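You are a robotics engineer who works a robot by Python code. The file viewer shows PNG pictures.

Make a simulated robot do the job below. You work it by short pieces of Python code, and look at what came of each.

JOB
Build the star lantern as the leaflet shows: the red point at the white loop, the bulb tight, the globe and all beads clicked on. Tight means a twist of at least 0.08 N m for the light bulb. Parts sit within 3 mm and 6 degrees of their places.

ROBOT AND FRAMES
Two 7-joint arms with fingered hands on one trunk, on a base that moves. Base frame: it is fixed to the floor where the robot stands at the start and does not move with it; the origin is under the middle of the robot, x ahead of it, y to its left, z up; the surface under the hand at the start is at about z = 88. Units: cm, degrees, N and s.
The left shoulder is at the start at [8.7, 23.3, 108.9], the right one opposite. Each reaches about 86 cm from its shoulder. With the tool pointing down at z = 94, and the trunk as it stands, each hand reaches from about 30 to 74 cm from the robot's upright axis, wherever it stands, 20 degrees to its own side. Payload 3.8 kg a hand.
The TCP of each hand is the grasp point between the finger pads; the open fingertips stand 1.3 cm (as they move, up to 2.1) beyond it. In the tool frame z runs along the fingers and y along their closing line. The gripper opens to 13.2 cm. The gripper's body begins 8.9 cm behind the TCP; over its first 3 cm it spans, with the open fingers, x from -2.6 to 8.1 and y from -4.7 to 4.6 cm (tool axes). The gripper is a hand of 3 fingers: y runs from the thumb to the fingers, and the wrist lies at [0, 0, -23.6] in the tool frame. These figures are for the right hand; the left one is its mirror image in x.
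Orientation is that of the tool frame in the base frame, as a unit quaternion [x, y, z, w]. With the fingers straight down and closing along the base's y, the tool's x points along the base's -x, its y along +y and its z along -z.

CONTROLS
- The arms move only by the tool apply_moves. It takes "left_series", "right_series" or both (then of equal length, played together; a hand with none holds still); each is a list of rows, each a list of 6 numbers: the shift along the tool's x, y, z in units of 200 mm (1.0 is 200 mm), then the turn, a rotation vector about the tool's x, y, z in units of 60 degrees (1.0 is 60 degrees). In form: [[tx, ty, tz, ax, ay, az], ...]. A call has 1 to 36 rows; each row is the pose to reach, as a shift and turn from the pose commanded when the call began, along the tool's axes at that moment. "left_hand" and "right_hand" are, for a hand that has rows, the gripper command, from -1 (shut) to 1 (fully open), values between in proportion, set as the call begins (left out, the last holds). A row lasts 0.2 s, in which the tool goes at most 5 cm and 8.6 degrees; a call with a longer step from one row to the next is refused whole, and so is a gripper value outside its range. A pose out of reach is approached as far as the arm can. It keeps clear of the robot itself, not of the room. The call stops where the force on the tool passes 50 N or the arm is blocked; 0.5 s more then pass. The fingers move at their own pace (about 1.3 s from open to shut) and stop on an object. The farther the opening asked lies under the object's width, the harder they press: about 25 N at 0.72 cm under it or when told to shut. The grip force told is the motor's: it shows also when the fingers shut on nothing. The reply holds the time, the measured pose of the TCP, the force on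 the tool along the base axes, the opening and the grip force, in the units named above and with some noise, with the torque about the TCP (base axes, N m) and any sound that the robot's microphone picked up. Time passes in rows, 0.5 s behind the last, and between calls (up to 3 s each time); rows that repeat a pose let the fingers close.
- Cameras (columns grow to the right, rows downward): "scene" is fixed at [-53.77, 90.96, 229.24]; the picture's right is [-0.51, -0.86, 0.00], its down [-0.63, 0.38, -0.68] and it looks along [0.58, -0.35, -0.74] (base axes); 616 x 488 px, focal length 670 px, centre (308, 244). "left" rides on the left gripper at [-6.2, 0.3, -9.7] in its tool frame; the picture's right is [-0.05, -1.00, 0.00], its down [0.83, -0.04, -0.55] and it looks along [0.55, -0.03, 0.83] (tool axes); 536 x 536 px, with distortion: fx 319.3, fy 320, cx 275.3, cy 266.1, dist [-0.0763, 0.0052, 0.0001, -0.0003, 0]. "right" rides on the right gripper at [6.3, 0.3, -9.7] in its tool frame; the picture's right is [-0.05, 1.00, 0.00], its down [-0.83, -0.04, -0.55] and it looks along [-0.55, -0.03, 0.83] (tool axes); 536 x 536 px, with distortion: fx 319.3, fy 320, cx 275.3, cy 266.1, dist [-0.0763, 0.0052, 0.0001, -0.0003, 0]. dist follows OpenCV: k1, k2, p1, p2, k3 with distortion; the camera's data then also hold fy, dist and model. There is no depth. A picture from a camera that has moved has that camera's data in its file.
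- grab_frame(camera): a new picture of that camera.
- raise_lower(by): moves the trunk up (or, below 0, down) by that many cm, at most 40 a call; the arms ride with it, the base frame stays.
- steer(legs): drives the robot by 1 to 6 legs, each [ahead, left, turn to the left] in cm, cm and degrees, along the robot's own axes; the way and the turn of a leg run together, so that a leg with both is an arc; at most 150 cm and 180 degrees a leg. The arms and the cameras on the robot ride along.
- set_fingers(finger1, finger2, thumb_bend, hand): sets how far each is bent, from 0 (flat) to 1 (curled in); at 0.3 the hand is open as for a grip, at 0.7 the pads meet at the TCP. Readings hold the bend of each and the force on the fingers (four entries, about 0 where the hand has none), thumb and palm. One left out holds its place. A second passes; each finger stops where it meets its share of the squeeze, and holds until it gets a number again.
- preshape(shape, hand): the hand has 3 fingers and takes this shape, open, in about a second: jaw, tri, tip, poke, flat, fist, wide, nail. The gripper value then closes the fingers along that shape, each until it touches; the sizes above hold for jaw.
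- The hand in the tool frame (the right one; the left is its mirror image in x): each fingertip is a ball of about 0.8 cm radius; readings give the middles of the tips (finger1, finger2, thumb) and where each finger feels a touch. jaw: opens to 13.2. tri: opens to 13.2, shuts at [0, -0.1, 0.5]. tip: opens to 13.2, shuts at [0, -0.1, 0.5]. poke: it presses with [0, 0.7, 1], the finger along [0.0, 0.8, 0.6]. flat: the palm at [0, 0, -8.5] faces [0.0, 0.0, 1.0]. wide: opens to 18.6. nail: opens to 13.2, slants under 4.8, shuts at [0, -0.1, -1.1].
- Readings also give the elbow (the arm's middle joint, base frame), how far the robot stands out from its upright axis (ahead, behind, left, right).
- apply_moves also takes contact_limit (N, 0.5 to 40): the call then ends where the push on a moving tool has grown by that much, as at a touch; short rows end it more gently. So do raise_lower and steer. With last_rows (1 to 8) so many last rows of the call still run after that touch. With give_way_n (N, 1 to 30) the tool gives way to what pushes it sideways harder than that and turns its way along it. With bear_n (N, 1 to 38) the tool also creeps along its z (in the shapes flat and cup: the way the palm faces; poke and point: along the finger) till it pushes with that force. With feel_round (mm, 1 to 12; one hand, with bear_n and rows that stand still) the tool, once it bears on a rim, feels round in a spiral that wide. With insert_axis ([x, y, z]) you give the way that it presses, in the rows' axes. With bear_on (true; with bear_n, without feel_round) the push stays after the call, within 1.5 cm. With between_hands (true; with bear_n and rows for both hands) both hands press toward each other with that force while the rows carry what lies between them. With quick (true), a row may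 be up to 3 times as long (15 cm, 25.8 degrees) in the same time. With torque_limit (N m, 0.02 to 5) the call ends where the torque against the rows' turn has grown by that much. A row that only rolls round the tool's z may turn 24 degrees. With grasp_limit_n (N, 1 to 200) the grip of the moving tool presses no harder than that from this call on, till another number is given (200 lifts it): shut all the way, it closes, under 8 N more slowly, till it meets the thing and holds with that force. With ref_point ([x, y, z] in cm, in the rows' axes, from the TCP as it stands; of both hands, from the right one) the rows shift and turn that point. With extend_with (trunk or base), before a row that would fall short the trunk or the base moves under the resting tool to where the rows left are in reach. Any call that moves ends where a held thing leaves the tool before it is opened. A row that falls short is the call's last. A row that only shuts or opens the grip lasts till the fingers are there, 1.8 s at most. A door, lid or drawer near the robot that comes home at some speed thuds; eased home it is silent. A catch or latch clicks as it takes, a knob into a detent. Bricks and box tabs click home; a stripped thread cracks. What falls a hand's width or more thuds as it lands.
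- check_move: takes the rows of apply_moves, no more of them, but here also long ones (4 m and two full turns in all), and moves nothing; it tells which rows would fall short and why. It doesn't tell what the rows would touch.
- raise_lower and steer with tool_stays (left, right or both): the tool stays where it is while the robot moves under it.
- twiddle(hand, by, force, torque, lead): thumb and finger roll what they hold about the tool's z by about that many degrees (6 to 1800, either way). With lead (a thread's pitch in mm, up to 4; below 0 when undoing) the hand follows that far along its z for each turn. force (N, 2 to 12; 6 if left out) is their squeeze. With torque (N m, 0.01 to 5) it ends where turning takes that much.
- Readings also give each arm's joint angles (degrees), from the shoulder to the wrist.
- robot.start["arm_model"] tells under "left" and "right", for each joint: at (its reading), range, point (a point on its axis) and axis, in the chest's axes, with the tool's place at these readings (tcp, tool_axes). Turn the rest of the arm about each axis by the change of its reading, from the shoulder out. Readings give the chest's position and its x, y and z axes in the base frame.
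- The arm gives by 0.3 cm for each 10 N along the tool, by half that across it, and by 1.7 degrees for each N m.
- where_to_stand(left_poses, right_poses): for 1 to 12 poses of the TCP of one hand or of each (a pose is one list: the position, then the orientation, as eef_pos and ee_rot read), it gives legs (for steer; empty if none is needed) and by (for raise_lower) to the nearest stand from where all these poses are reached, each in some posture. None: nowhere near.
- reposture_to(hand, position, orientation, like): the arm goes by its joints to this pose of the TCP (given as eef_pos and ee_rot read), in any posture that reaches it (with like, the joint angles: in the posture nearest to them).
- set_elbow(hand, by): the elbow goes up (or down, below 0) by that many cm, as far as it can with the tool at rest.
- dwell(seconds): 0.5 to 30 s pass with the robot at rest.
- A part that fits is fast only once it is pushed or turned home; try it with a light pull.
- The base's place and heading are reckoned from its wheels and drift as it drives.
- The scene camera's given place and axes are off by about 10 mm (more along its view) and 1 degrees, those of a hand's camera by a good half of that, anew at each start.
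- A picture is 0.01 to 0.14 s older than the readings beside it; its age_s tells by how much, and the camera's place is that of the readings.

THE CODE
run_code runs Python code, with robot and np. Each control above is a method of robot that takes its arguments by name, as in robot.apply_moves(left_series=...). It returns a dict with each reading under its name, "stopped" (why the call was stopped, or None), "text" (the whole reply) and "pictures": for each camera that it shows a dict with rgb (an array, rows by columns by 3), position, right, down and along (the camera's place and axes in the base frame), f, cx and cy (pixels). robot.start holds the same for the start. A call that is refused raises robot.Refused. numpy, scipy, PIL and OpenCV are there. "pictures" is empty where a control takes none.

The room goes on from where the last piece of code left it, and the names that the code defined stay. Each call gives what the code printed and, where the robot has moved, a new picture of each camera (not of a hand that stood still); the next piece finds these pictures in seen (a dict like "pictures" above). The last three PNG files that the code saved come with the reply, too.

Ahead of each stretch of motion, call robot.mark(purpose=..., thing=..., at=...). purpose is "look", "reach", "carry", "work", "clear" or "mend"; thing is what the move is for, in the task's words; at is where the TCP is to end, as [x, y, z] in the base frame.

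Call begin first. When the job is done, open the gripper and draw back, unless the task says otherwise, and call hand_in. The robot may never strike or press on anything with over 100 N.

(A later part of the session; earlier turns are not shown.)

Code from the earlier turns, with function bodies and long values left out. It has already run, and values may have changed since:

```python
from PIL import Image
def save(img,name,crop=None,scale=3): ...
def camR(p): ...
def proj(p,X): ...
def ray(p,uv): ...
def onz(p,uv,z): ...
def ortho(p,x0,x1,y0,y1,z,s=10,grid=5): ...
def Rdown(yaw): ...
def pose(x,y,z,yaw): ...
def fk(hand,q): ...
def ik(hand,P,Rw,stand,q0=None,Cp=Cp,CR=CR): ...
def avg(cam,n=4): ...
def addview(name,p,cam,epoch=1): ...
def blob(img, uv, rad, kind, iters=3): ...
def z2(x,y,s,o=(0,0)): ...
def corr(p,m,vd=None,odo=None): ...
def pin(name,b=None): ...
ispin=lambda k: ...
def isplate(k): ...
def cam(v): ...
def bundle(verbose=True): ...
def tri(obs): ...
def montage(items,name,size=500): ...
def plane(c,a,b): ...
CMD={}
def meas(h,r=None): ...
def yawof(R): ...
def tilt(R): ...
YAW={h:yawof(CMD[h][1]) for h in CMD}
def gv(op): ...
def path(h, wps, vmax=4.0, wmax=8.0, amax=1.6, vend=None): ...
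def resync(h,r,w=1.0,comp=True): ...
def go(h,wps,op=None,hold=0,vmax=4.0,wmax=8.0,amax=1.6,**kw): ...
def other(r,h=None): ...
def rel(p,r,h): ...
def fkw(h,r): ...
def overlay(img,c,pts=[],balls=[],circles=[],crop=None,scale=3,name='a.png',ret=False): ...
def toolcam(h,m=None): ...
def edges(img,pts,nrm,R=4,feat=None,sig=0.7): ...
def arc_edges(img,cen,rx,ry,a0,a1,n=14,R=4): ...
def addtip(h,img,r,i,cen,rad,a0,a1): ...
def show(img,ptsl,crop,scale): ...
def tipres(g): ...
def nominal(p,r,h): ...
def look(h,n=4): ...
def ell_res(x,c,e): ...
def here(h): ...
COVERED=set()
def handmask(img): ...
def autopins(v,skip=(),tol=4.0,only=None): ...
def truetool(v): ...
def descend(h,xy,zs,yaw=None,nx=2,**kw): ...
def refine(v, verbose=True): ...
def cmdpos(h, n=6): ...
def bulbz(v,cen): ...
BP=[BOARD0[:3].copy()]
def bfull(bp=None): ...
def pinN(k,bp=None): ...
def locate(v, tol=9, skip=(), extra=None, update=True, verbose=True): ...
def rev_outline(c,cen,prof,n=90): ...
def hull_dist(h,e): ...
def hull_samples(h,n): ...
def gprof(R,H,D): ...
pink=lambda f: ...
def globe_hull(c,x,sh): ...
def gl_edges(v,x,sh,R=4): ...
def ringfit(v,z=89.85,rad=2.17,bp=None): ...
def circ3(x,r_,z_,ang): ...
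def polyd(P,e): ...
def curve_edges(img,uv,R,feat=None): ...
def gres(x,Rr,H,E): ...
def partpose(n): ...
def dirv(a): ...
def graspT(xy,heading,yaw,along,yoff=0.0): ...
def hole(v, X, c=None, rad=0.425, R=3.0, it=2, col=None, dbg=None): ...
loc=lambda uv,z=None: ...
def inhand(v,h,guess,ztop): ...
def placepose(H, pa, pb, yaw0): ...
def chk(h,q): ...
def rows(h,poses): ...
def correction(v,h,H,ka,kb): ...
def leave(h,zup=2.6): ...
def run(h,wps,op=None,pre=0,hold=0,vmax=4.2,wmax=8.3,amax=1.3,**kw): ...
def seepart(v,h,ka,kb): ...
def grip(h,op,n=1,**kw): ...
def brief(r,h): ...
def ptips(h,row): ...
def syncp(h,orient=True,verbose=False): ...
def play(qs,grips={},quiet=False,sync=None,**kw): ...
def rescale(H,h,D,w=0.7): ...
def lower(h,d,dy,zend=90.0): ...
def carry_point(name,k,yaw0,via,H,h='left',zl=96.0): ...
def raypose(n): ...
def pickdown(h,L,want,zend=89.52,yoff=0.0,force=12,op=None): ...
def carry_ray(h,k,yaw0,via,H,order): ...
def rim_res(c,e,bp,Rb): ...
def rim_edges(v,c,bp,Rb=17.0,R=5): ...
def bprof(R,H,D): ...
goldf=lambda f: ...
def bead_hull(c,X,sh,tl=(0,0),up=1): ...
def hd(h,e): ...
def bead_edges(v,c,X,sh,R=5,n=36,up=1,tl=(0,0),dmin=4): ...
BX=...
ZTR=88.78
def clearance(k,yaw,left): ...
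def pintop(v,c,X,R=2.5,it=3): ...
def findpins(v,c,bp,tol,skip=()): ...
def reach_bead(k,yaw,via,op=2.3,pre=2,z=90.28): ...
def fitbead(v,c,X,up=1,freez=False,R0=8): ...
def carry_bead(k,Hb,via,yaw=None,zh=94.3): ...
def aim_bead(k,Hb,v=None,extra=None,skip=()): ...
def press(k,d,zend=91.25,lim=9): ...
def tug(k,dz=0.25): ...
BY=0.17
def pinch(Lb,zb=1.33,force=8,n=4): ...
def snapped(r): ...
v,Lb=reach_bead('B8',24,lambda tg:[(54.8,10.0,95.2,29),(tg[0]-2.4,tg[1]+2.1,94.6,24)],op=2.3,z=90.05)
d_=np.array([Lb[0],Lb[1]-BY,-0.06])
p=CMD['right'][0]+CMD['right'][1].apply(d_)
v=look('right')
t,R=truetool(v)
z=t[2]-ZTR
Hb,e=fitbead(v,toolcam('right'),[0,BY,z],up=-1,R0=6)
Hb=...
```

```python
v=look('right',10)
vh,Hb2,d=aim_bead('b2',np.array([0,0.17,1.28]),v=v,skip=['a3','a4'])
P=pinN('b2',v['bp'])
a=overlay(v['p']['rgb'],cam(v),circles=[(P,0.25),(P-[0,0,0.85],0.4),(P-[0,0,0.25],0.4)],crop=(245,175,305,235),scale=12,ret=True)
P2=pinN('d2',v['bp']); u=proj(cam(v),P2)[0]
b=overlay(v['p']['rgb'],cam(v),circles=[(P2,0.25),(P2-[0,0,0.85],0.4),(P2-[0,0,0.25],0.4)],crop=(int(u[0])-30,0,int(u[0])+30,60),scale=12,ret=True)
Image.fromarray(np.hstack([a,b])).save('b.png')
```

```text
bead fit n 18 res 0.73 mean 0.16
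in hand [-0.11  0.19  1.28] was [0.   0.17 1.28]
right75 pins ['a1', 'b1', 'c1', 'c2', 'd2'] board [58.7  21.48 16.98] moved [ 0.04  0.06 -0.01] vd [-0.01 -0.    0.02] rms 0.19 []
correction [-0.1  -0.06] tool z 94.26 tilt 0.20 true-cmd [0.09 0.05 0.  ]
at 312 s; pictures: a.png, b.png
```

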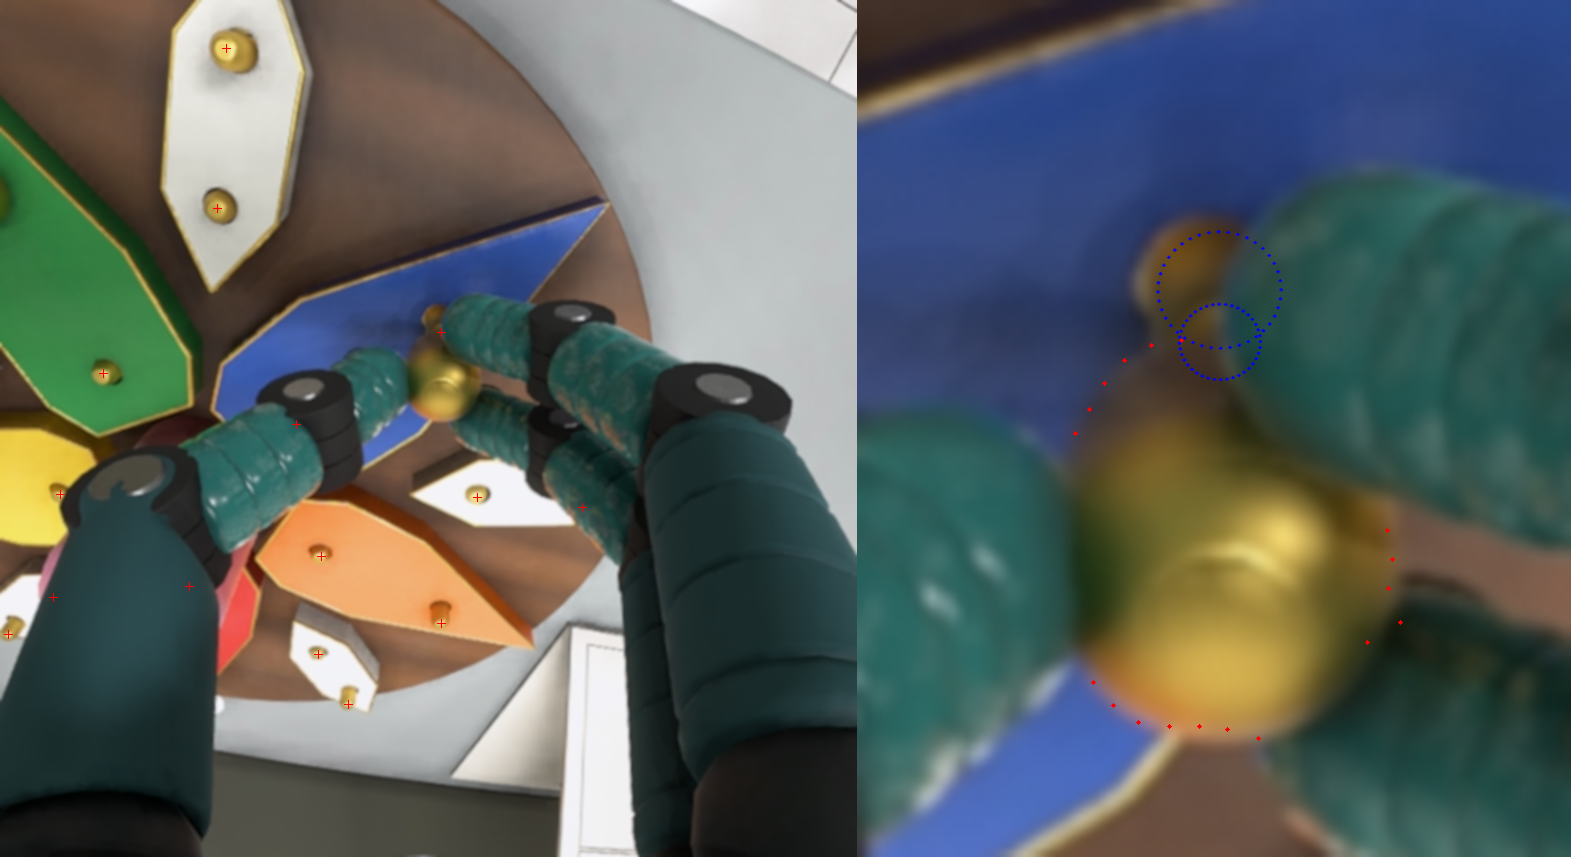

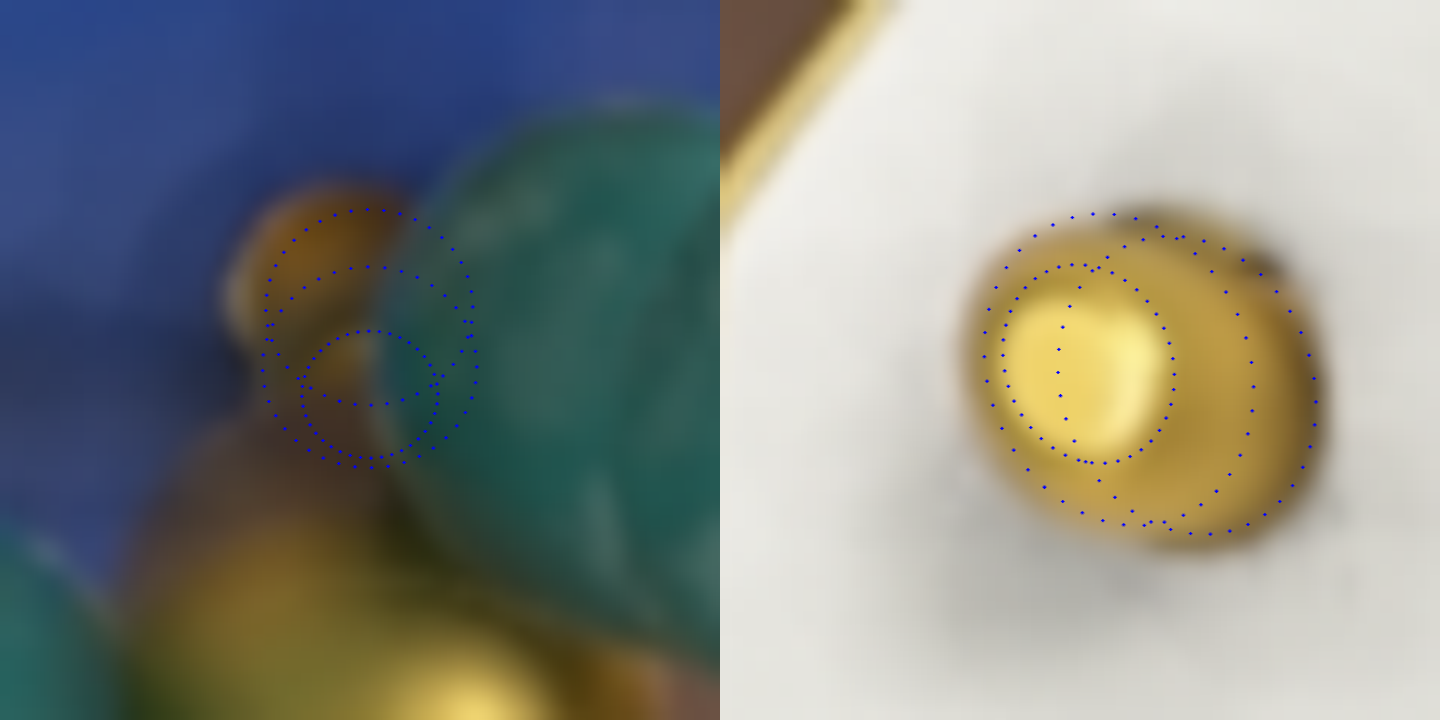

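```python
r=press('b2',np.array([-0.06,-0.04]),zend=91.2)
if snapped(r): print('pull',tug('b2',0.18))
```

```text
right t 315.0 pos [48.28 24.81 91.65] yaw 38.17 tilt 0.16 F [1.3, -0.3, 0.9]  T [0.02, -0.02, -0.01] open 0.88 grip 7.6 stopped stopped in row 12 (right hand): the force on the tool changed by as much as
   tips [[1.15, 1.19, 0.47], [-1.21, 1.1, 0.48], [0.02, -1.23, 0.36]] ff [4.3, 5.4, 0.0, 0.0, 8.7, 0.0] touch [[0.64, 0.87, 0.47], [-0.8, 0.93, 0.53], [0.0, -0.76, 0.38]] j [117.1, 30.0, -67.2, 109.7, 96.2, -96.2, -0.3] ['heard: snap']
   read-aim [-0.  -0.   0.4] cmd-aim [0.   0.02 0.32] rows 12
right t 315.8 pos [48.43 24.87 91.78] yaw 38.17 tilt 0.32 F [0.5, -1.8, -3.4] [1.16, -1.36, -3.52] T [-0.01, 0.0, 0.04] open 0.73 grip 8.5 stopped 
   tips [[1.15, 1.19, 0.47], [-1.18, 1.18, 0.6], [0.02, -1.23, 0.36]] ff [4.4, 3.6, 0.0, 0.0, 6.7, 0.0] touch [[0.73, 0.84, 0.46], [-0.71, 0.95, 0.47], [-0.08, -0.78, 0.51]] j [117.2, 30.0, -67.1, 109.5, 96.4, -96.3, -0.5] []
   read-aim [ 0.15  0.03 -0.06] cmd-aim [0.   0.01 0.  ] rows 4
pull -3.52
at 316 s; pictures: scene, right, a.png
```

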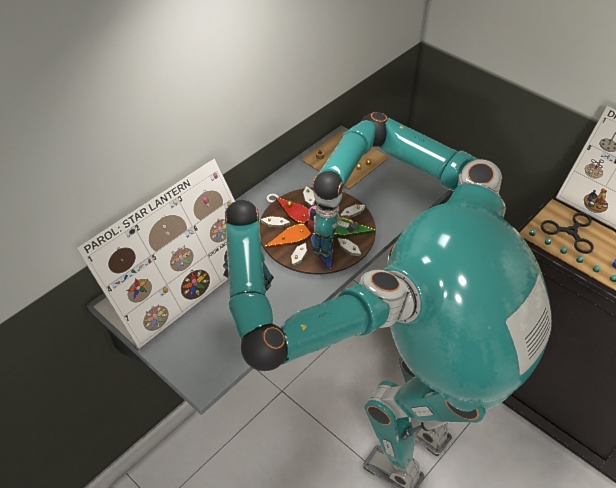

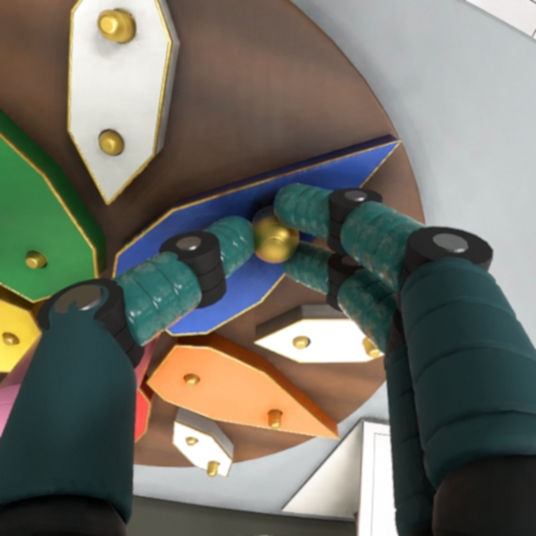

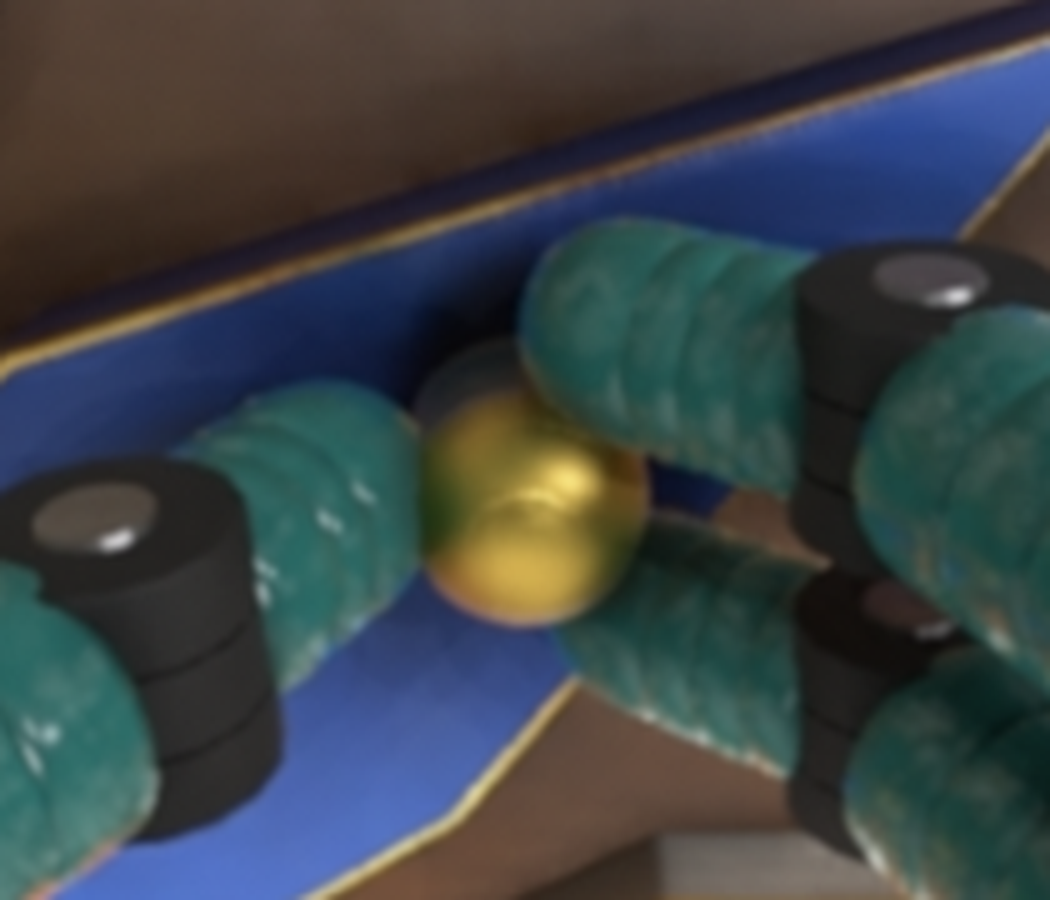

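```python
COVERED.add('b2')
left=['B3','B4','B5','B6','B9','B10']
print([(y,round(float(clearance('B5',y,left)),2)) for y in range(36,54,3)])
v,Lb=reach_bead('B5',43,lambda tg:[(49.0,20.5,95.3,39),(53.8,12.6,95.4,40),(tg[0]-2.8,tg[1]+2.0,94.6,43)],op=2.3,z=90.1)
```

```text
[(36, 0.38), (39, 0.53), (42, 0.67), (45, 0.73), (48, 0.59), (51, 0.44)]
18 rows: every row is in reach
right t 320.6 pos [74.27 -3.17 90.19] yaw 42.92 tilt 0.00 F [0.3, -0.3, 0.1]  T [0.01, 0.0, 0.01] open 2.24 grip 0.1 stopped 
   tips [[1.15, 1.86, 0.47], [-1.24, 1.98, 0.53], [-0.01, -2.05, 0.52]] ff [0.0, 0.0, 0.1, 0.0, 0.0, 0.0] touch None j [92.8, 82.2, -55.5, 107.6, 96.0, -94.7, -62.3] []
   read-aim [-0.13 -0.03  0.09] cmd-aim [-0.06  0.02  0.01] rows 18
  bead fit n 40 res 0.78 mean 0.36
bead B5 [74.39 -3.07 88.78] moved [ 0.11 -0.06] in tool [-0.18 -0.01  1.37]
at 321 s; pictures: scene, right, a.png
```

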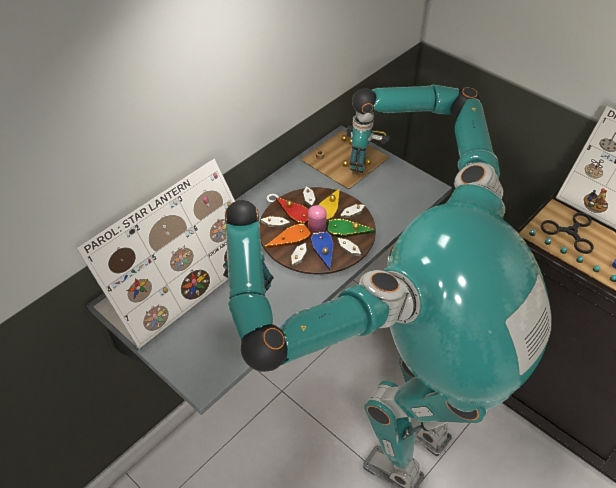

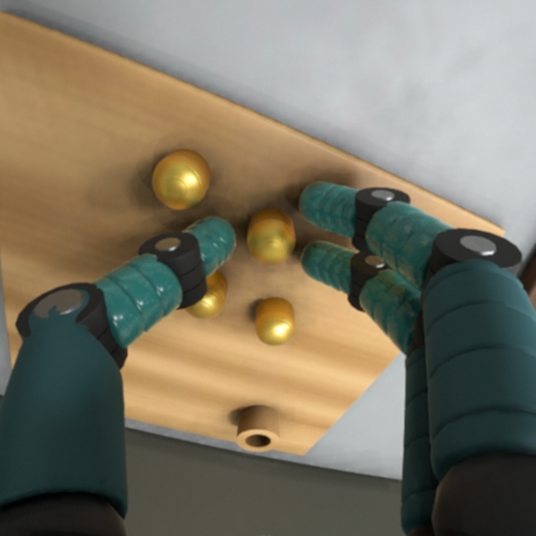

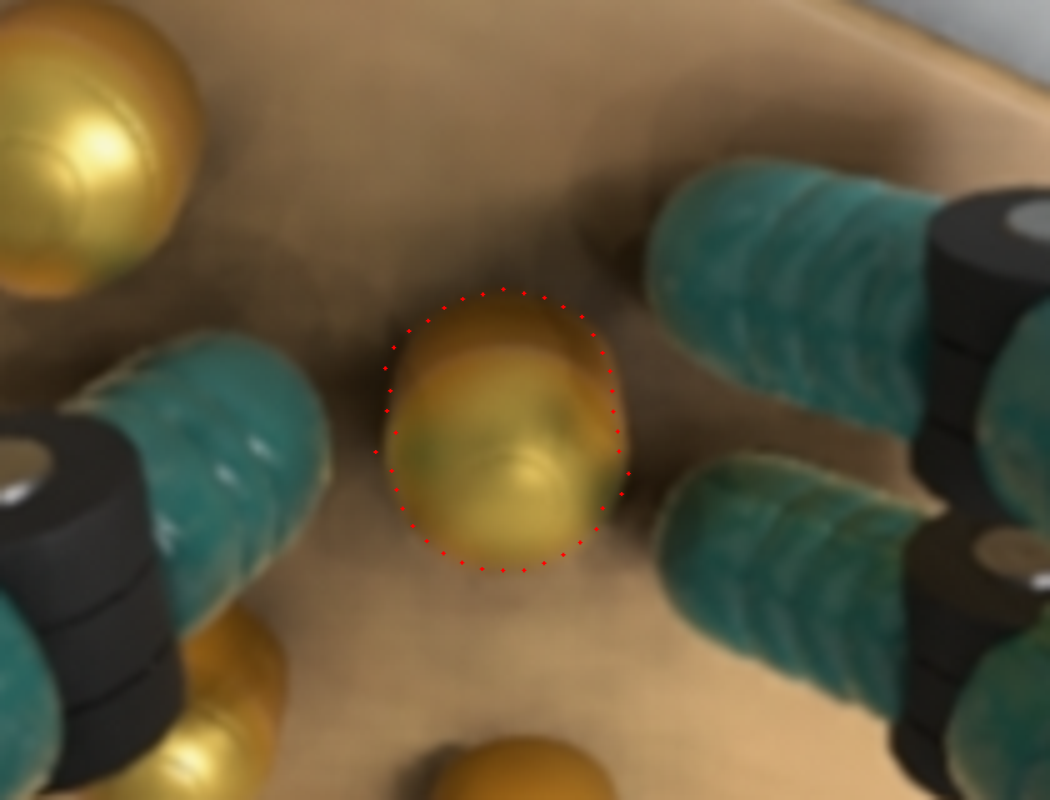

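```python
v,Hb=pinch(Lb*np.array([0.8,1,1]))
```

```text
right t 321.9 pos [74.55 -3.11 90.08] yaw 42.92 tilt 0.00 F [0.2, -0.3, 1.1] [0.06, -0.31, 1.92] T [-0.01, -0.02, -0.02] open 0.86 grip 7.6 stopped 
   tips [[1.24, 1.18, 0.61], [-1.2, 1.23, 0.56], [-0.04, -1.22, 0.33]] ff [5.3, 3.5, 0.1, 0.1, 7.5, 0.0] touch [[0.76, 0.93, 0.73], [-0.77, 1.01, 0.36], [-0.1, -0.68, 0.4]] j [92.8, 81.9, -55.6, 106.9, 95.8, -94.8, -62.8] []
   read-aim [-0.02  0.04  0.01] cmd-aim [ 0.01  0.05 -0.  ] rows 4
  bead fit n 23 res 0.89 mean 0.33
in hand [-0.02  0.22  1.29]
at 322 s; pictures: scene, right, b.png
```

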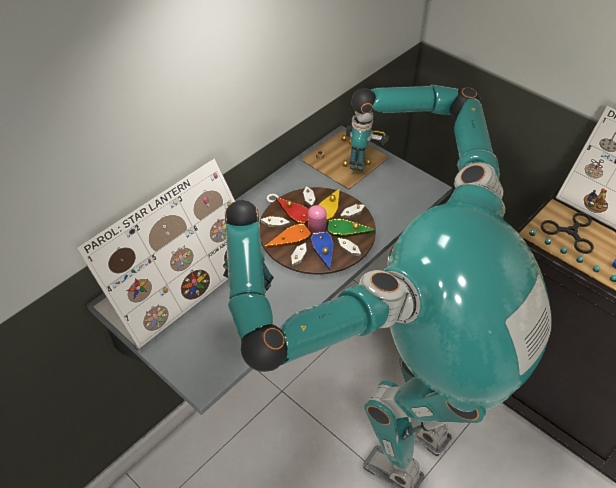

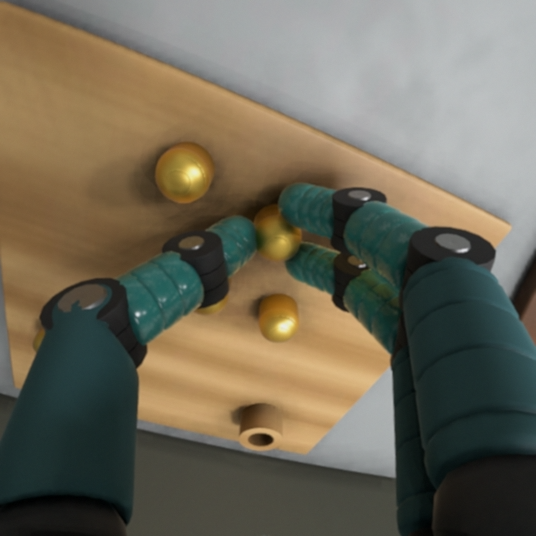

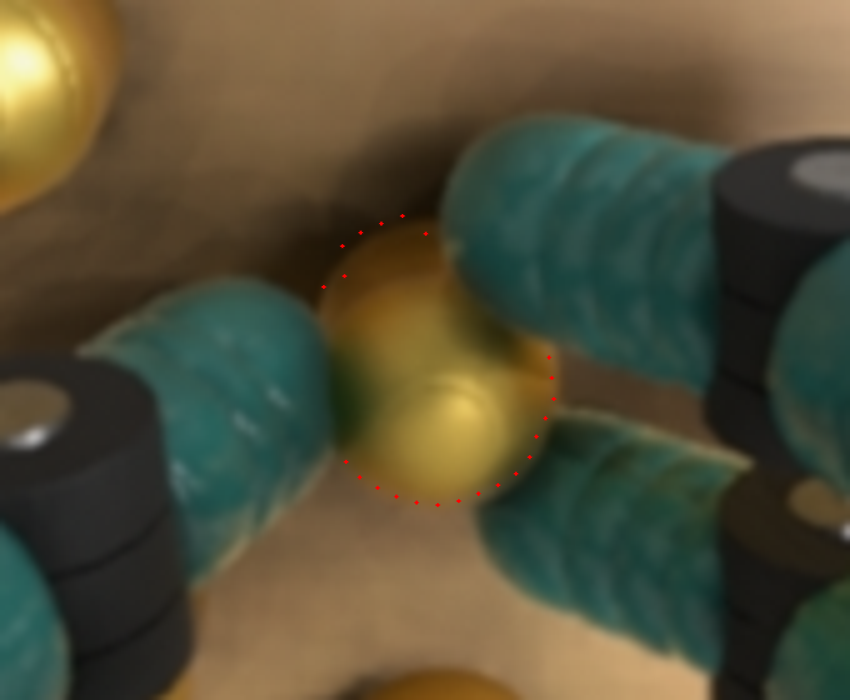

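```python
vh,Hb,d=carry_bead('b1',np.array([-0.02,0.22,1.33]),lambda xy,yw:[(73.8,0.5,94.8,43),(68.0,24.0,95.5,43),(62.0,31.0,95.0,yw)],yaw=43)
```

```text
17 rows: every row is in reach
right t 325.5 pos [58.93 32.23 94.3 ] yaw 42.82 tilt 0.00 F [-0.1, -0.1, -0.2]  T [-0.01, 0.01, 0.0] open 0.79 grip 8.4 stopped 
   tips [[1.19, 1.12, 0.48], [-1.2, 1.23, 0.56], [-0.04, -1.22, 0.33]] ff [3.9, 4.2, 0.0, 0.0, 7.5, 0.1] touch [[0.68, 0.83, 0.43], [-0.76, 0.98, 0.4], [0.03, -0.57, 0.4]] j [120.9, 24.4, -66.7, 78.1, 93.8, -99.4, -30.2] []
   read-aim [-0.07 -0.04  0.  ] cmd-aim [-0.02  0.   -0.01] rows 17
  bead fit n 17 res 0.87 mean 0.54
in hand [0.02 0.18 1.33] was [-0.02  0.22  1.33]
right79 pins ['a0', 'a1', 'd1'] board [58.68 21.41 16.91] moved [ 0.01 -0.03 -0.08] vd [-0.02  0.02  0.02] rms 0.14 []
correction [0.13 0.03] tool z 94.24 tilt 0.04 true-cmd [-0.09 -0.01 -0.05]
at 326 s; pictures: scene, right, a.png
```

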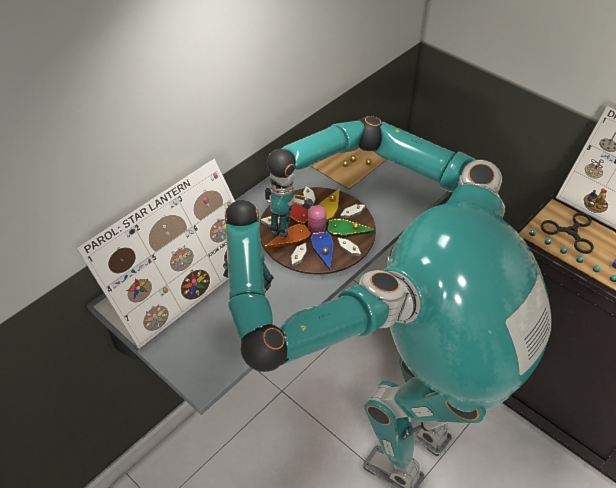

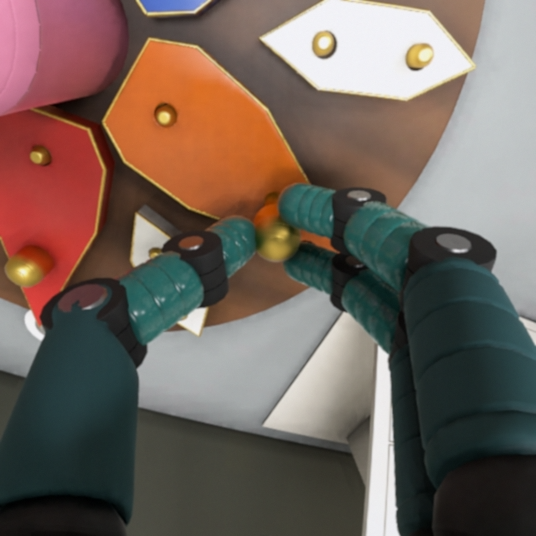

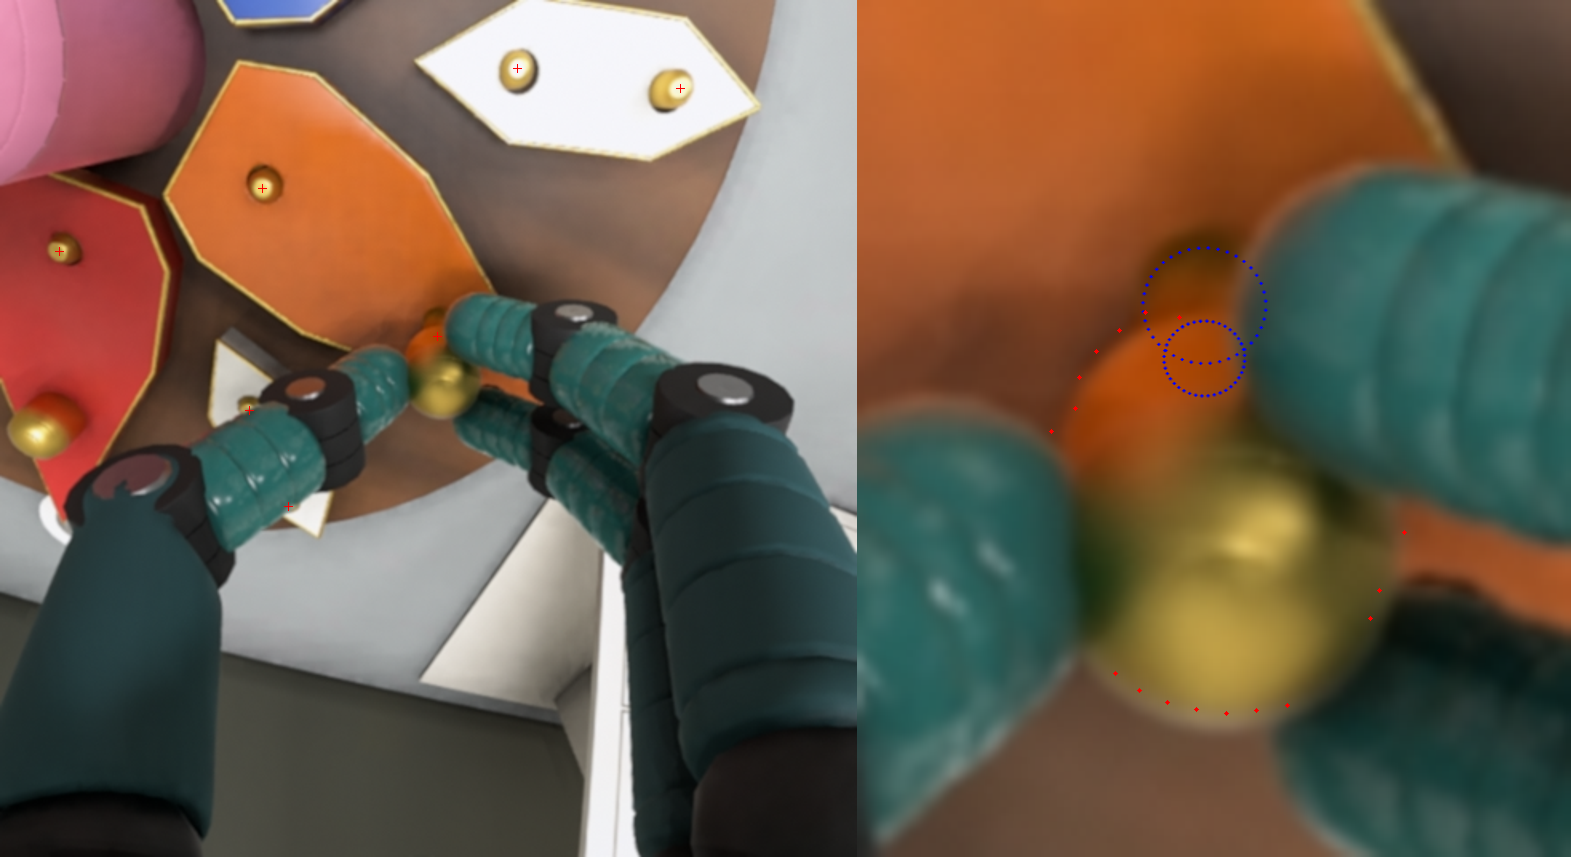

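```python
r=press('b1',np.array([0.09,0.0]),zend=91.25)
if snapped(r): print('pull',tug('b1',0.18))
```

```text
right t 328.3 pos [59.03 32.27 91.65] yaw 42.92 tilt 0.11 F [-0.7, 0.3, 7.3]  T [-0.09, -0.02, 0.02] open 0.83 grip 7.9 stopped 
   tips [[1.19, 1.12, 0.48], [-1.19, 1.2, 0.5], [-0.04, -1.22, 0.33]] ff [5.1, 4.9, 0.1, 0.0, 11.1, 0.0] touch [[0.88, 0.88, 0.48], [-0.66, 0.82, 0.4], [0.0, -0.8, 0.66]] j [118.3, 24.2, -67.8, 79.0, 91.7, -97.4, -30.2] ['heard: snap']
   read-aim [-0.05  0.    0.4 ] cmd-aim [ 0.03 -0.01 -0.01] rows 13
right t 329.2 pos [59.18 32.06 91.78] yaw 42.92 tilt 0.00 F [-1.4, 1.0, -4.6] [-1.27, 0.98, -3.48] T [-0.06, -0.04, 0.0] open 0.77 grip 7.7 stopped 
   tips [[1.19, 1.12, 0.48], [-1.2, 1.34, 0.54], [-0.04, -1.22, 0.33]] ff [4.7, 5.0, 0.0, 0.0, 6.1, 0.1] touch [[0.65, 0.89, 0.42], [-0.75, 0.85, 0.53], [-0.07, -0.62, 0.52]] j [118.5, 24.3, -67.6, 78.9, 91.9, -97.8, -30.3] []
   read-aim [ 0.07 -0.2  -0.12] cmd-aim [ 0.01 -0.01  0.01] rows 4
pull -3.48
at 329 s; pictures: scene, right, a.png
```

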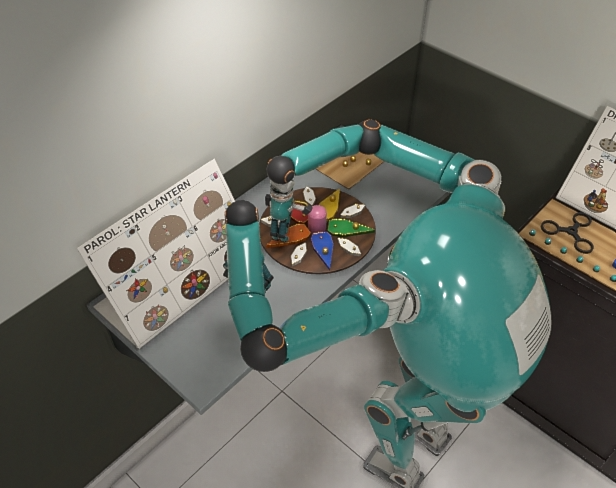

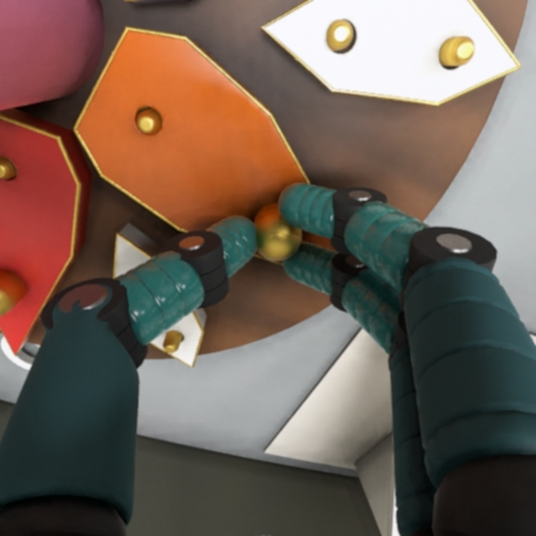

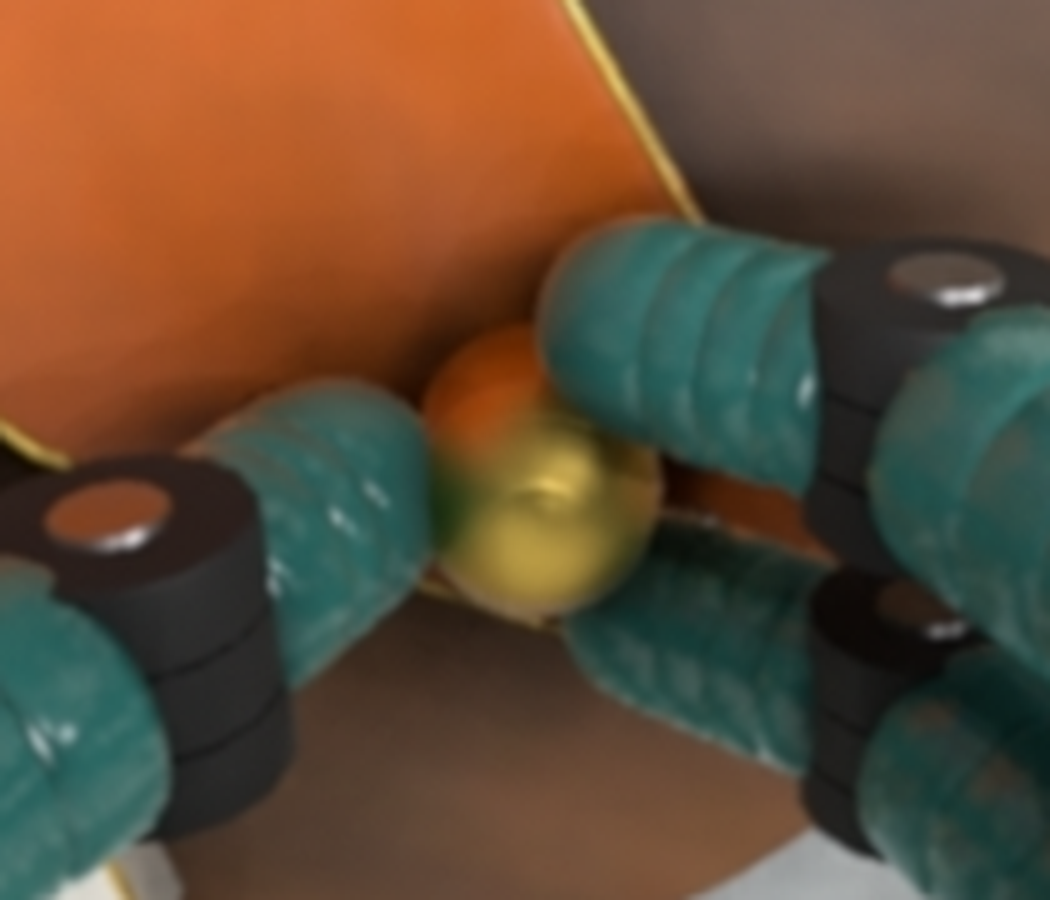

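```python
COVERED.add('b1')
for k in ['B3','B4','B6','B9','B10']: BX[k]=BX[k]+np.array([0.08,-0.05])
left=['B3','B4','B6','B9','B10']
for k in left: print(k,[(y,round(float(clearance(k,y,left)),2)) for y in range(15,70,5)])
```

```text
B3 [(15, -1.08), (20, -0.95), (25, -0.76), (30, -0.54), (35, -0.3), (40, -0.06), (45, 0.18), (50, 0.43), (55, 0.65), (60, 0.85), (65, 1.04)]
B4 [(15, -0.21), (20, -0.41), (25, -0.59), (30, -0.74), (35, -0.84), (40, -0.86), (45, -0.81), (50, -0.7), (55, -0.54), (60, -0.35), (65, -0.15)]
B6 [(15, 1.47), (20, 1.66), (25, 1.81), (30, 1.97), (35, 2.14), (40, 2.31), (45, 2.49), (50, 2.67), (55, 2.85), (60, 3.03), (65, 2.89)]
B9 [(15, 0.34), (20, 0.52), (25, 0.7), (30, 0.88), (35, 1.05), (40, 1.22), (45, 1.28), (50, 1.1), (55, 0.91), (60, 0.73), (65, 0.53)]
B10 [(15, 1.03), (20, 0.86), (25, 0.68), (30, 0.5), (35, 0.32), (40, 0.14), (45, -0.04), (50, -0.22), (55, -0.39), (60, -0.55), (65, -0.69)]
at 329 s; pictures: none, as the robot has not moved
```

```python
v,Lb=reach_bead('B3',56,lambda tg:[(62.3,30.6,95.3,44),(68.3,23.8,95.5,47),(tg[0]-1.0,tg[1]+3.2,94.6,56)],op=2.3,z=90.1)
```

```text
18 rows: every row is in reach
right t 334.8 pos [77.85 -0.38 90.14] yaw 55.79 tilt 0.16 F [0.7, -0.3, -0.5]  T [0.0, 0.0, 0.02] open 2.28 grip 0.1 stopped 
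   tips [[1.19, 1.99, 0.56], [-1.23, 2.05, 0.53], [-0.05, -2.17, 0.42]] ff [0.1, 0.1, 0.0, 0.0, 0.1, 0.0] touch None j [99.4, 75.9, -60.8, 97.1, 94.9, -95.6, -78.4] []
   read-aim [ 0.13 -0.09  0.04] cmd-aim [-0.01 -0.02  0.04] rows 18
  bead fit n 40 res 0.99 mean 0.24
bead B3 [77.56 -0.16 88.78] moved [-0.02  0.04] in tool [-0.05  0.32  1.35]
at 335 s; pictures: scene, right, a.png
```

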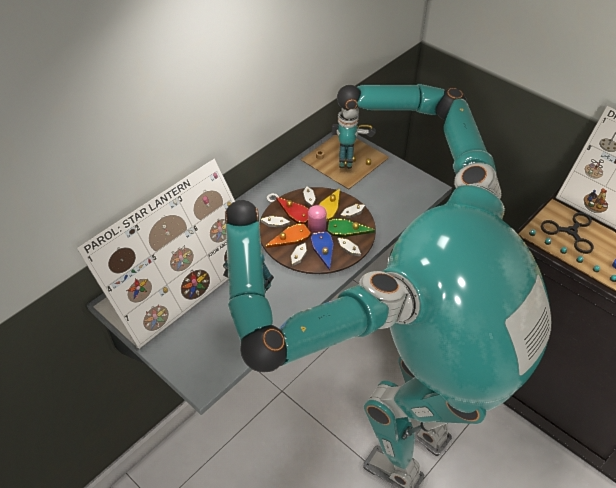

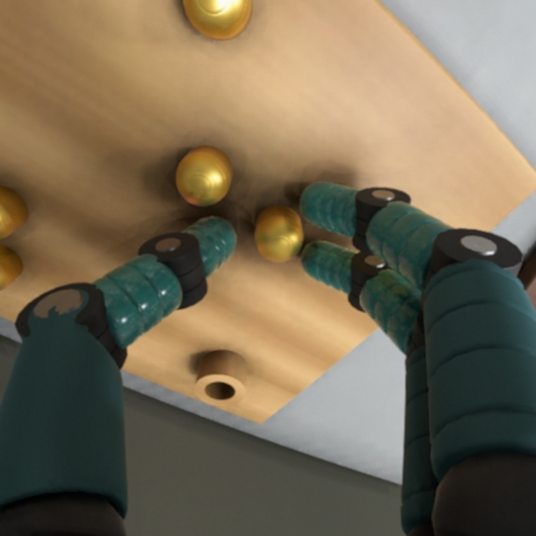

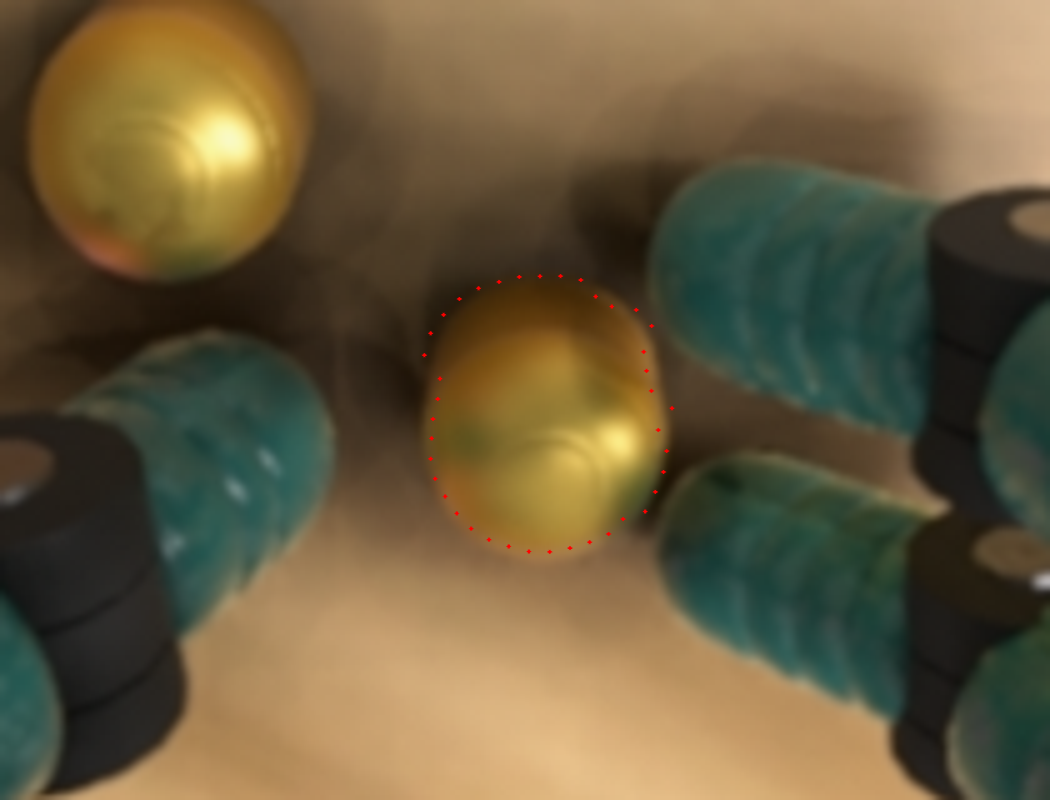

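```python
v,Hb=pinch(Lb)
```

```text
right t 336.1 pos [77.78 -0.24 90.22] yaw 55.79 tilt 0.16 F [0.3, 1.1, 0.3] [-0.08, 0.03, 0.24] T [-0.02, 0.02, 0.01] open 0.92 grip 8.4 stopped 
   tips [[1.28, 1.17, 0.63], [-1.22, 1.3, 0.52], [-0.03, -1.21, 0.45]] ff [3.6, 3.5, 0.0, 0.0, 6.7, 0.0] touch [[0.65, 0.74, 0.58], [-0.69, 0.95, 0.53], [0.03, -0.64, 0.64]] j [99.5, 75.7, -60.8, 97.3, 94.8, -95.7, -78.0] []
   read-aim [ 0.16 -0.04  0.1 ] cmd-aim [0.01 0.05 0.05] rows 4
  bead fit n 23 res 0.72 mean 0.12
in hand [-0.01  0.18  1.4 ]
at 336 s; pictures: scene, right, b.png
```

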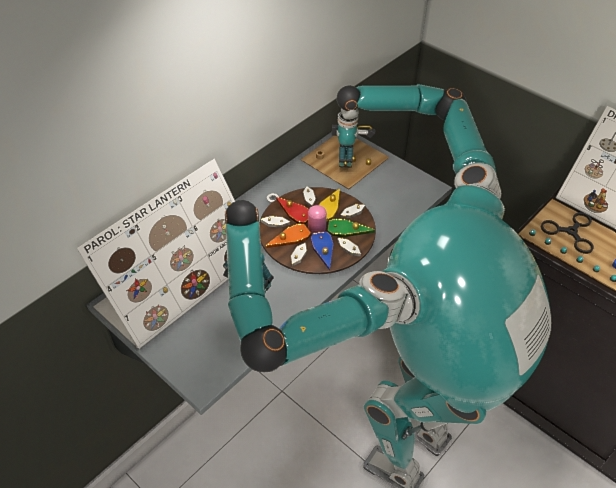

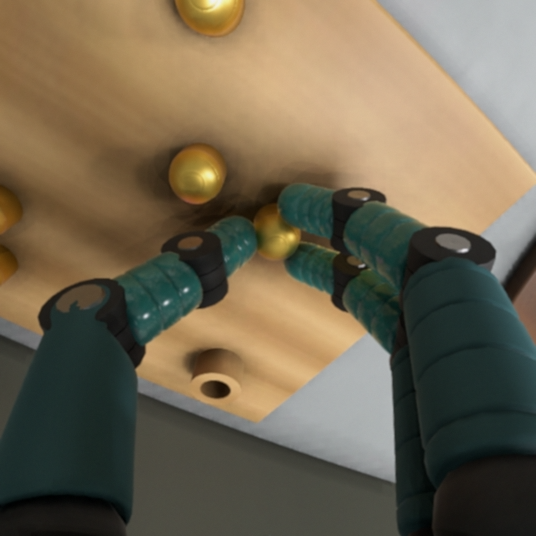

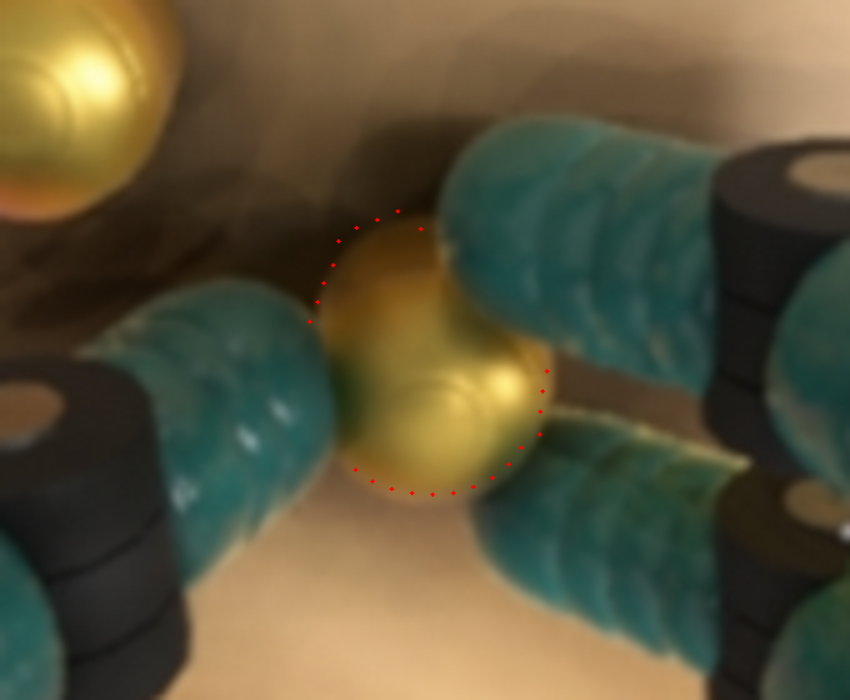

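```python
via=lambda xy,yw:[(75.6,2.4,95.6,56),(64.0,16.2,101.0,55),(55.0,27.2,101.0,53),(xy[0]+0.4,xy[1]-0.5,96.6,yw)]
xy=(pinN('d1')-Rdown(52).apply([0,0.18,1.4]))[:2]; p=CMD['right'][0]
q=np.array(path('right',[(p[0],p[1],92.4,56)]+via(xy,52)+[(*xy,94.3,52)],4.2,8.3,1.1))
print(np.c_[q,np.linalg.norm(q[:,:2]-BP[0][:2],axis=1)].round(1))
dist=np.linalg.norm(q[:,:2]-BP[0][:2],axis=1)
assert (q[dist<8,2]>99.5).all()
vh,Hb,d=carry_bead('d1',np.array([0,0.18,1.4]),via,yaw=52)
```

```text
[[ 77.6  -0.1  90.8  56.   28.7]
 [ 77.6  -0.1  92.6  56.   28.7]
 [ 76.5   1.3  94.7  56.   26.9]
 [ 74.4   3.9  96.6  56.   23.6]
 [ 72.    6.8  98.3  55.8  19.8]
 [ 69.4   9.8  99.7  55.6  15.9]
 [ 66.8  12.9 100.6  55.3  11.8]
 [ 64.1  16.  101.   55.    7.7]
 [ 61.5  19.2 101.   54.6   3.6]
 [ 58.8  22.4 101.   54.    1. ]
 [ 56.2  25.6 101.   53.3   4.9]
 [ 54.   28.5 100.6  52.7   8.5]
 [ 52.5  30.5  99.1  52.3  11. ]
 [ 51.6  31.8  97.3  52.   12.6]
 [ 51.1  32.4  95.8  52.   13.3]
 [ 51.   32.6  94.7  52.   13.6]
 [ 50.9  32.6  94.3  52.   13.6]]
18 rows: every row is in reach
right t 339.9 pos [50.81 32.47 94.15] yaw 51.95 tilt 0.36 F [-1.0, -0.9, -0.5]  T [0.01, 0.01, 0.01] open 0.85 grip 8.4 stopped 
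   tips [[1.22, 1.08, 0.54], [-1.18, 1.23, 0.48], [0.01, -1.32, 0.41]] ff [3.5, 3.9, 0.0, 0.0, 6.6, 0.0] touch [[0.7, 0.66, 0.43], [-0.65, 0.82, 0.54], [-0.06, -0.64, 0.55]] j [127.7, 22.5, -73.5, 87.6, 101.6, -92.5, -26.5] []
   read-aim [-0.1  -0.16 -0.15] cmd-aim [ 0.   -0.02 -0.09] rows 18
  bead fit n 23 res 0.67 mean 0.17
in hand [0.01 0.16 1.4 ] was [0.   0.18 1.4 ]
right83 pins ['a1', 'a2', 'c1'] board [58.74 21.29 16.56] moved [ 0.06 -0.14 -0.39] vd [-0.08  0.03  0.03] rms 0.26 []
correction [0.22 0.09] tool z 94.04 tilt 0.23 true-cmd [-0.1  -0.13 -0.17]
at 340 s; pictures: scene, right, a.png
```

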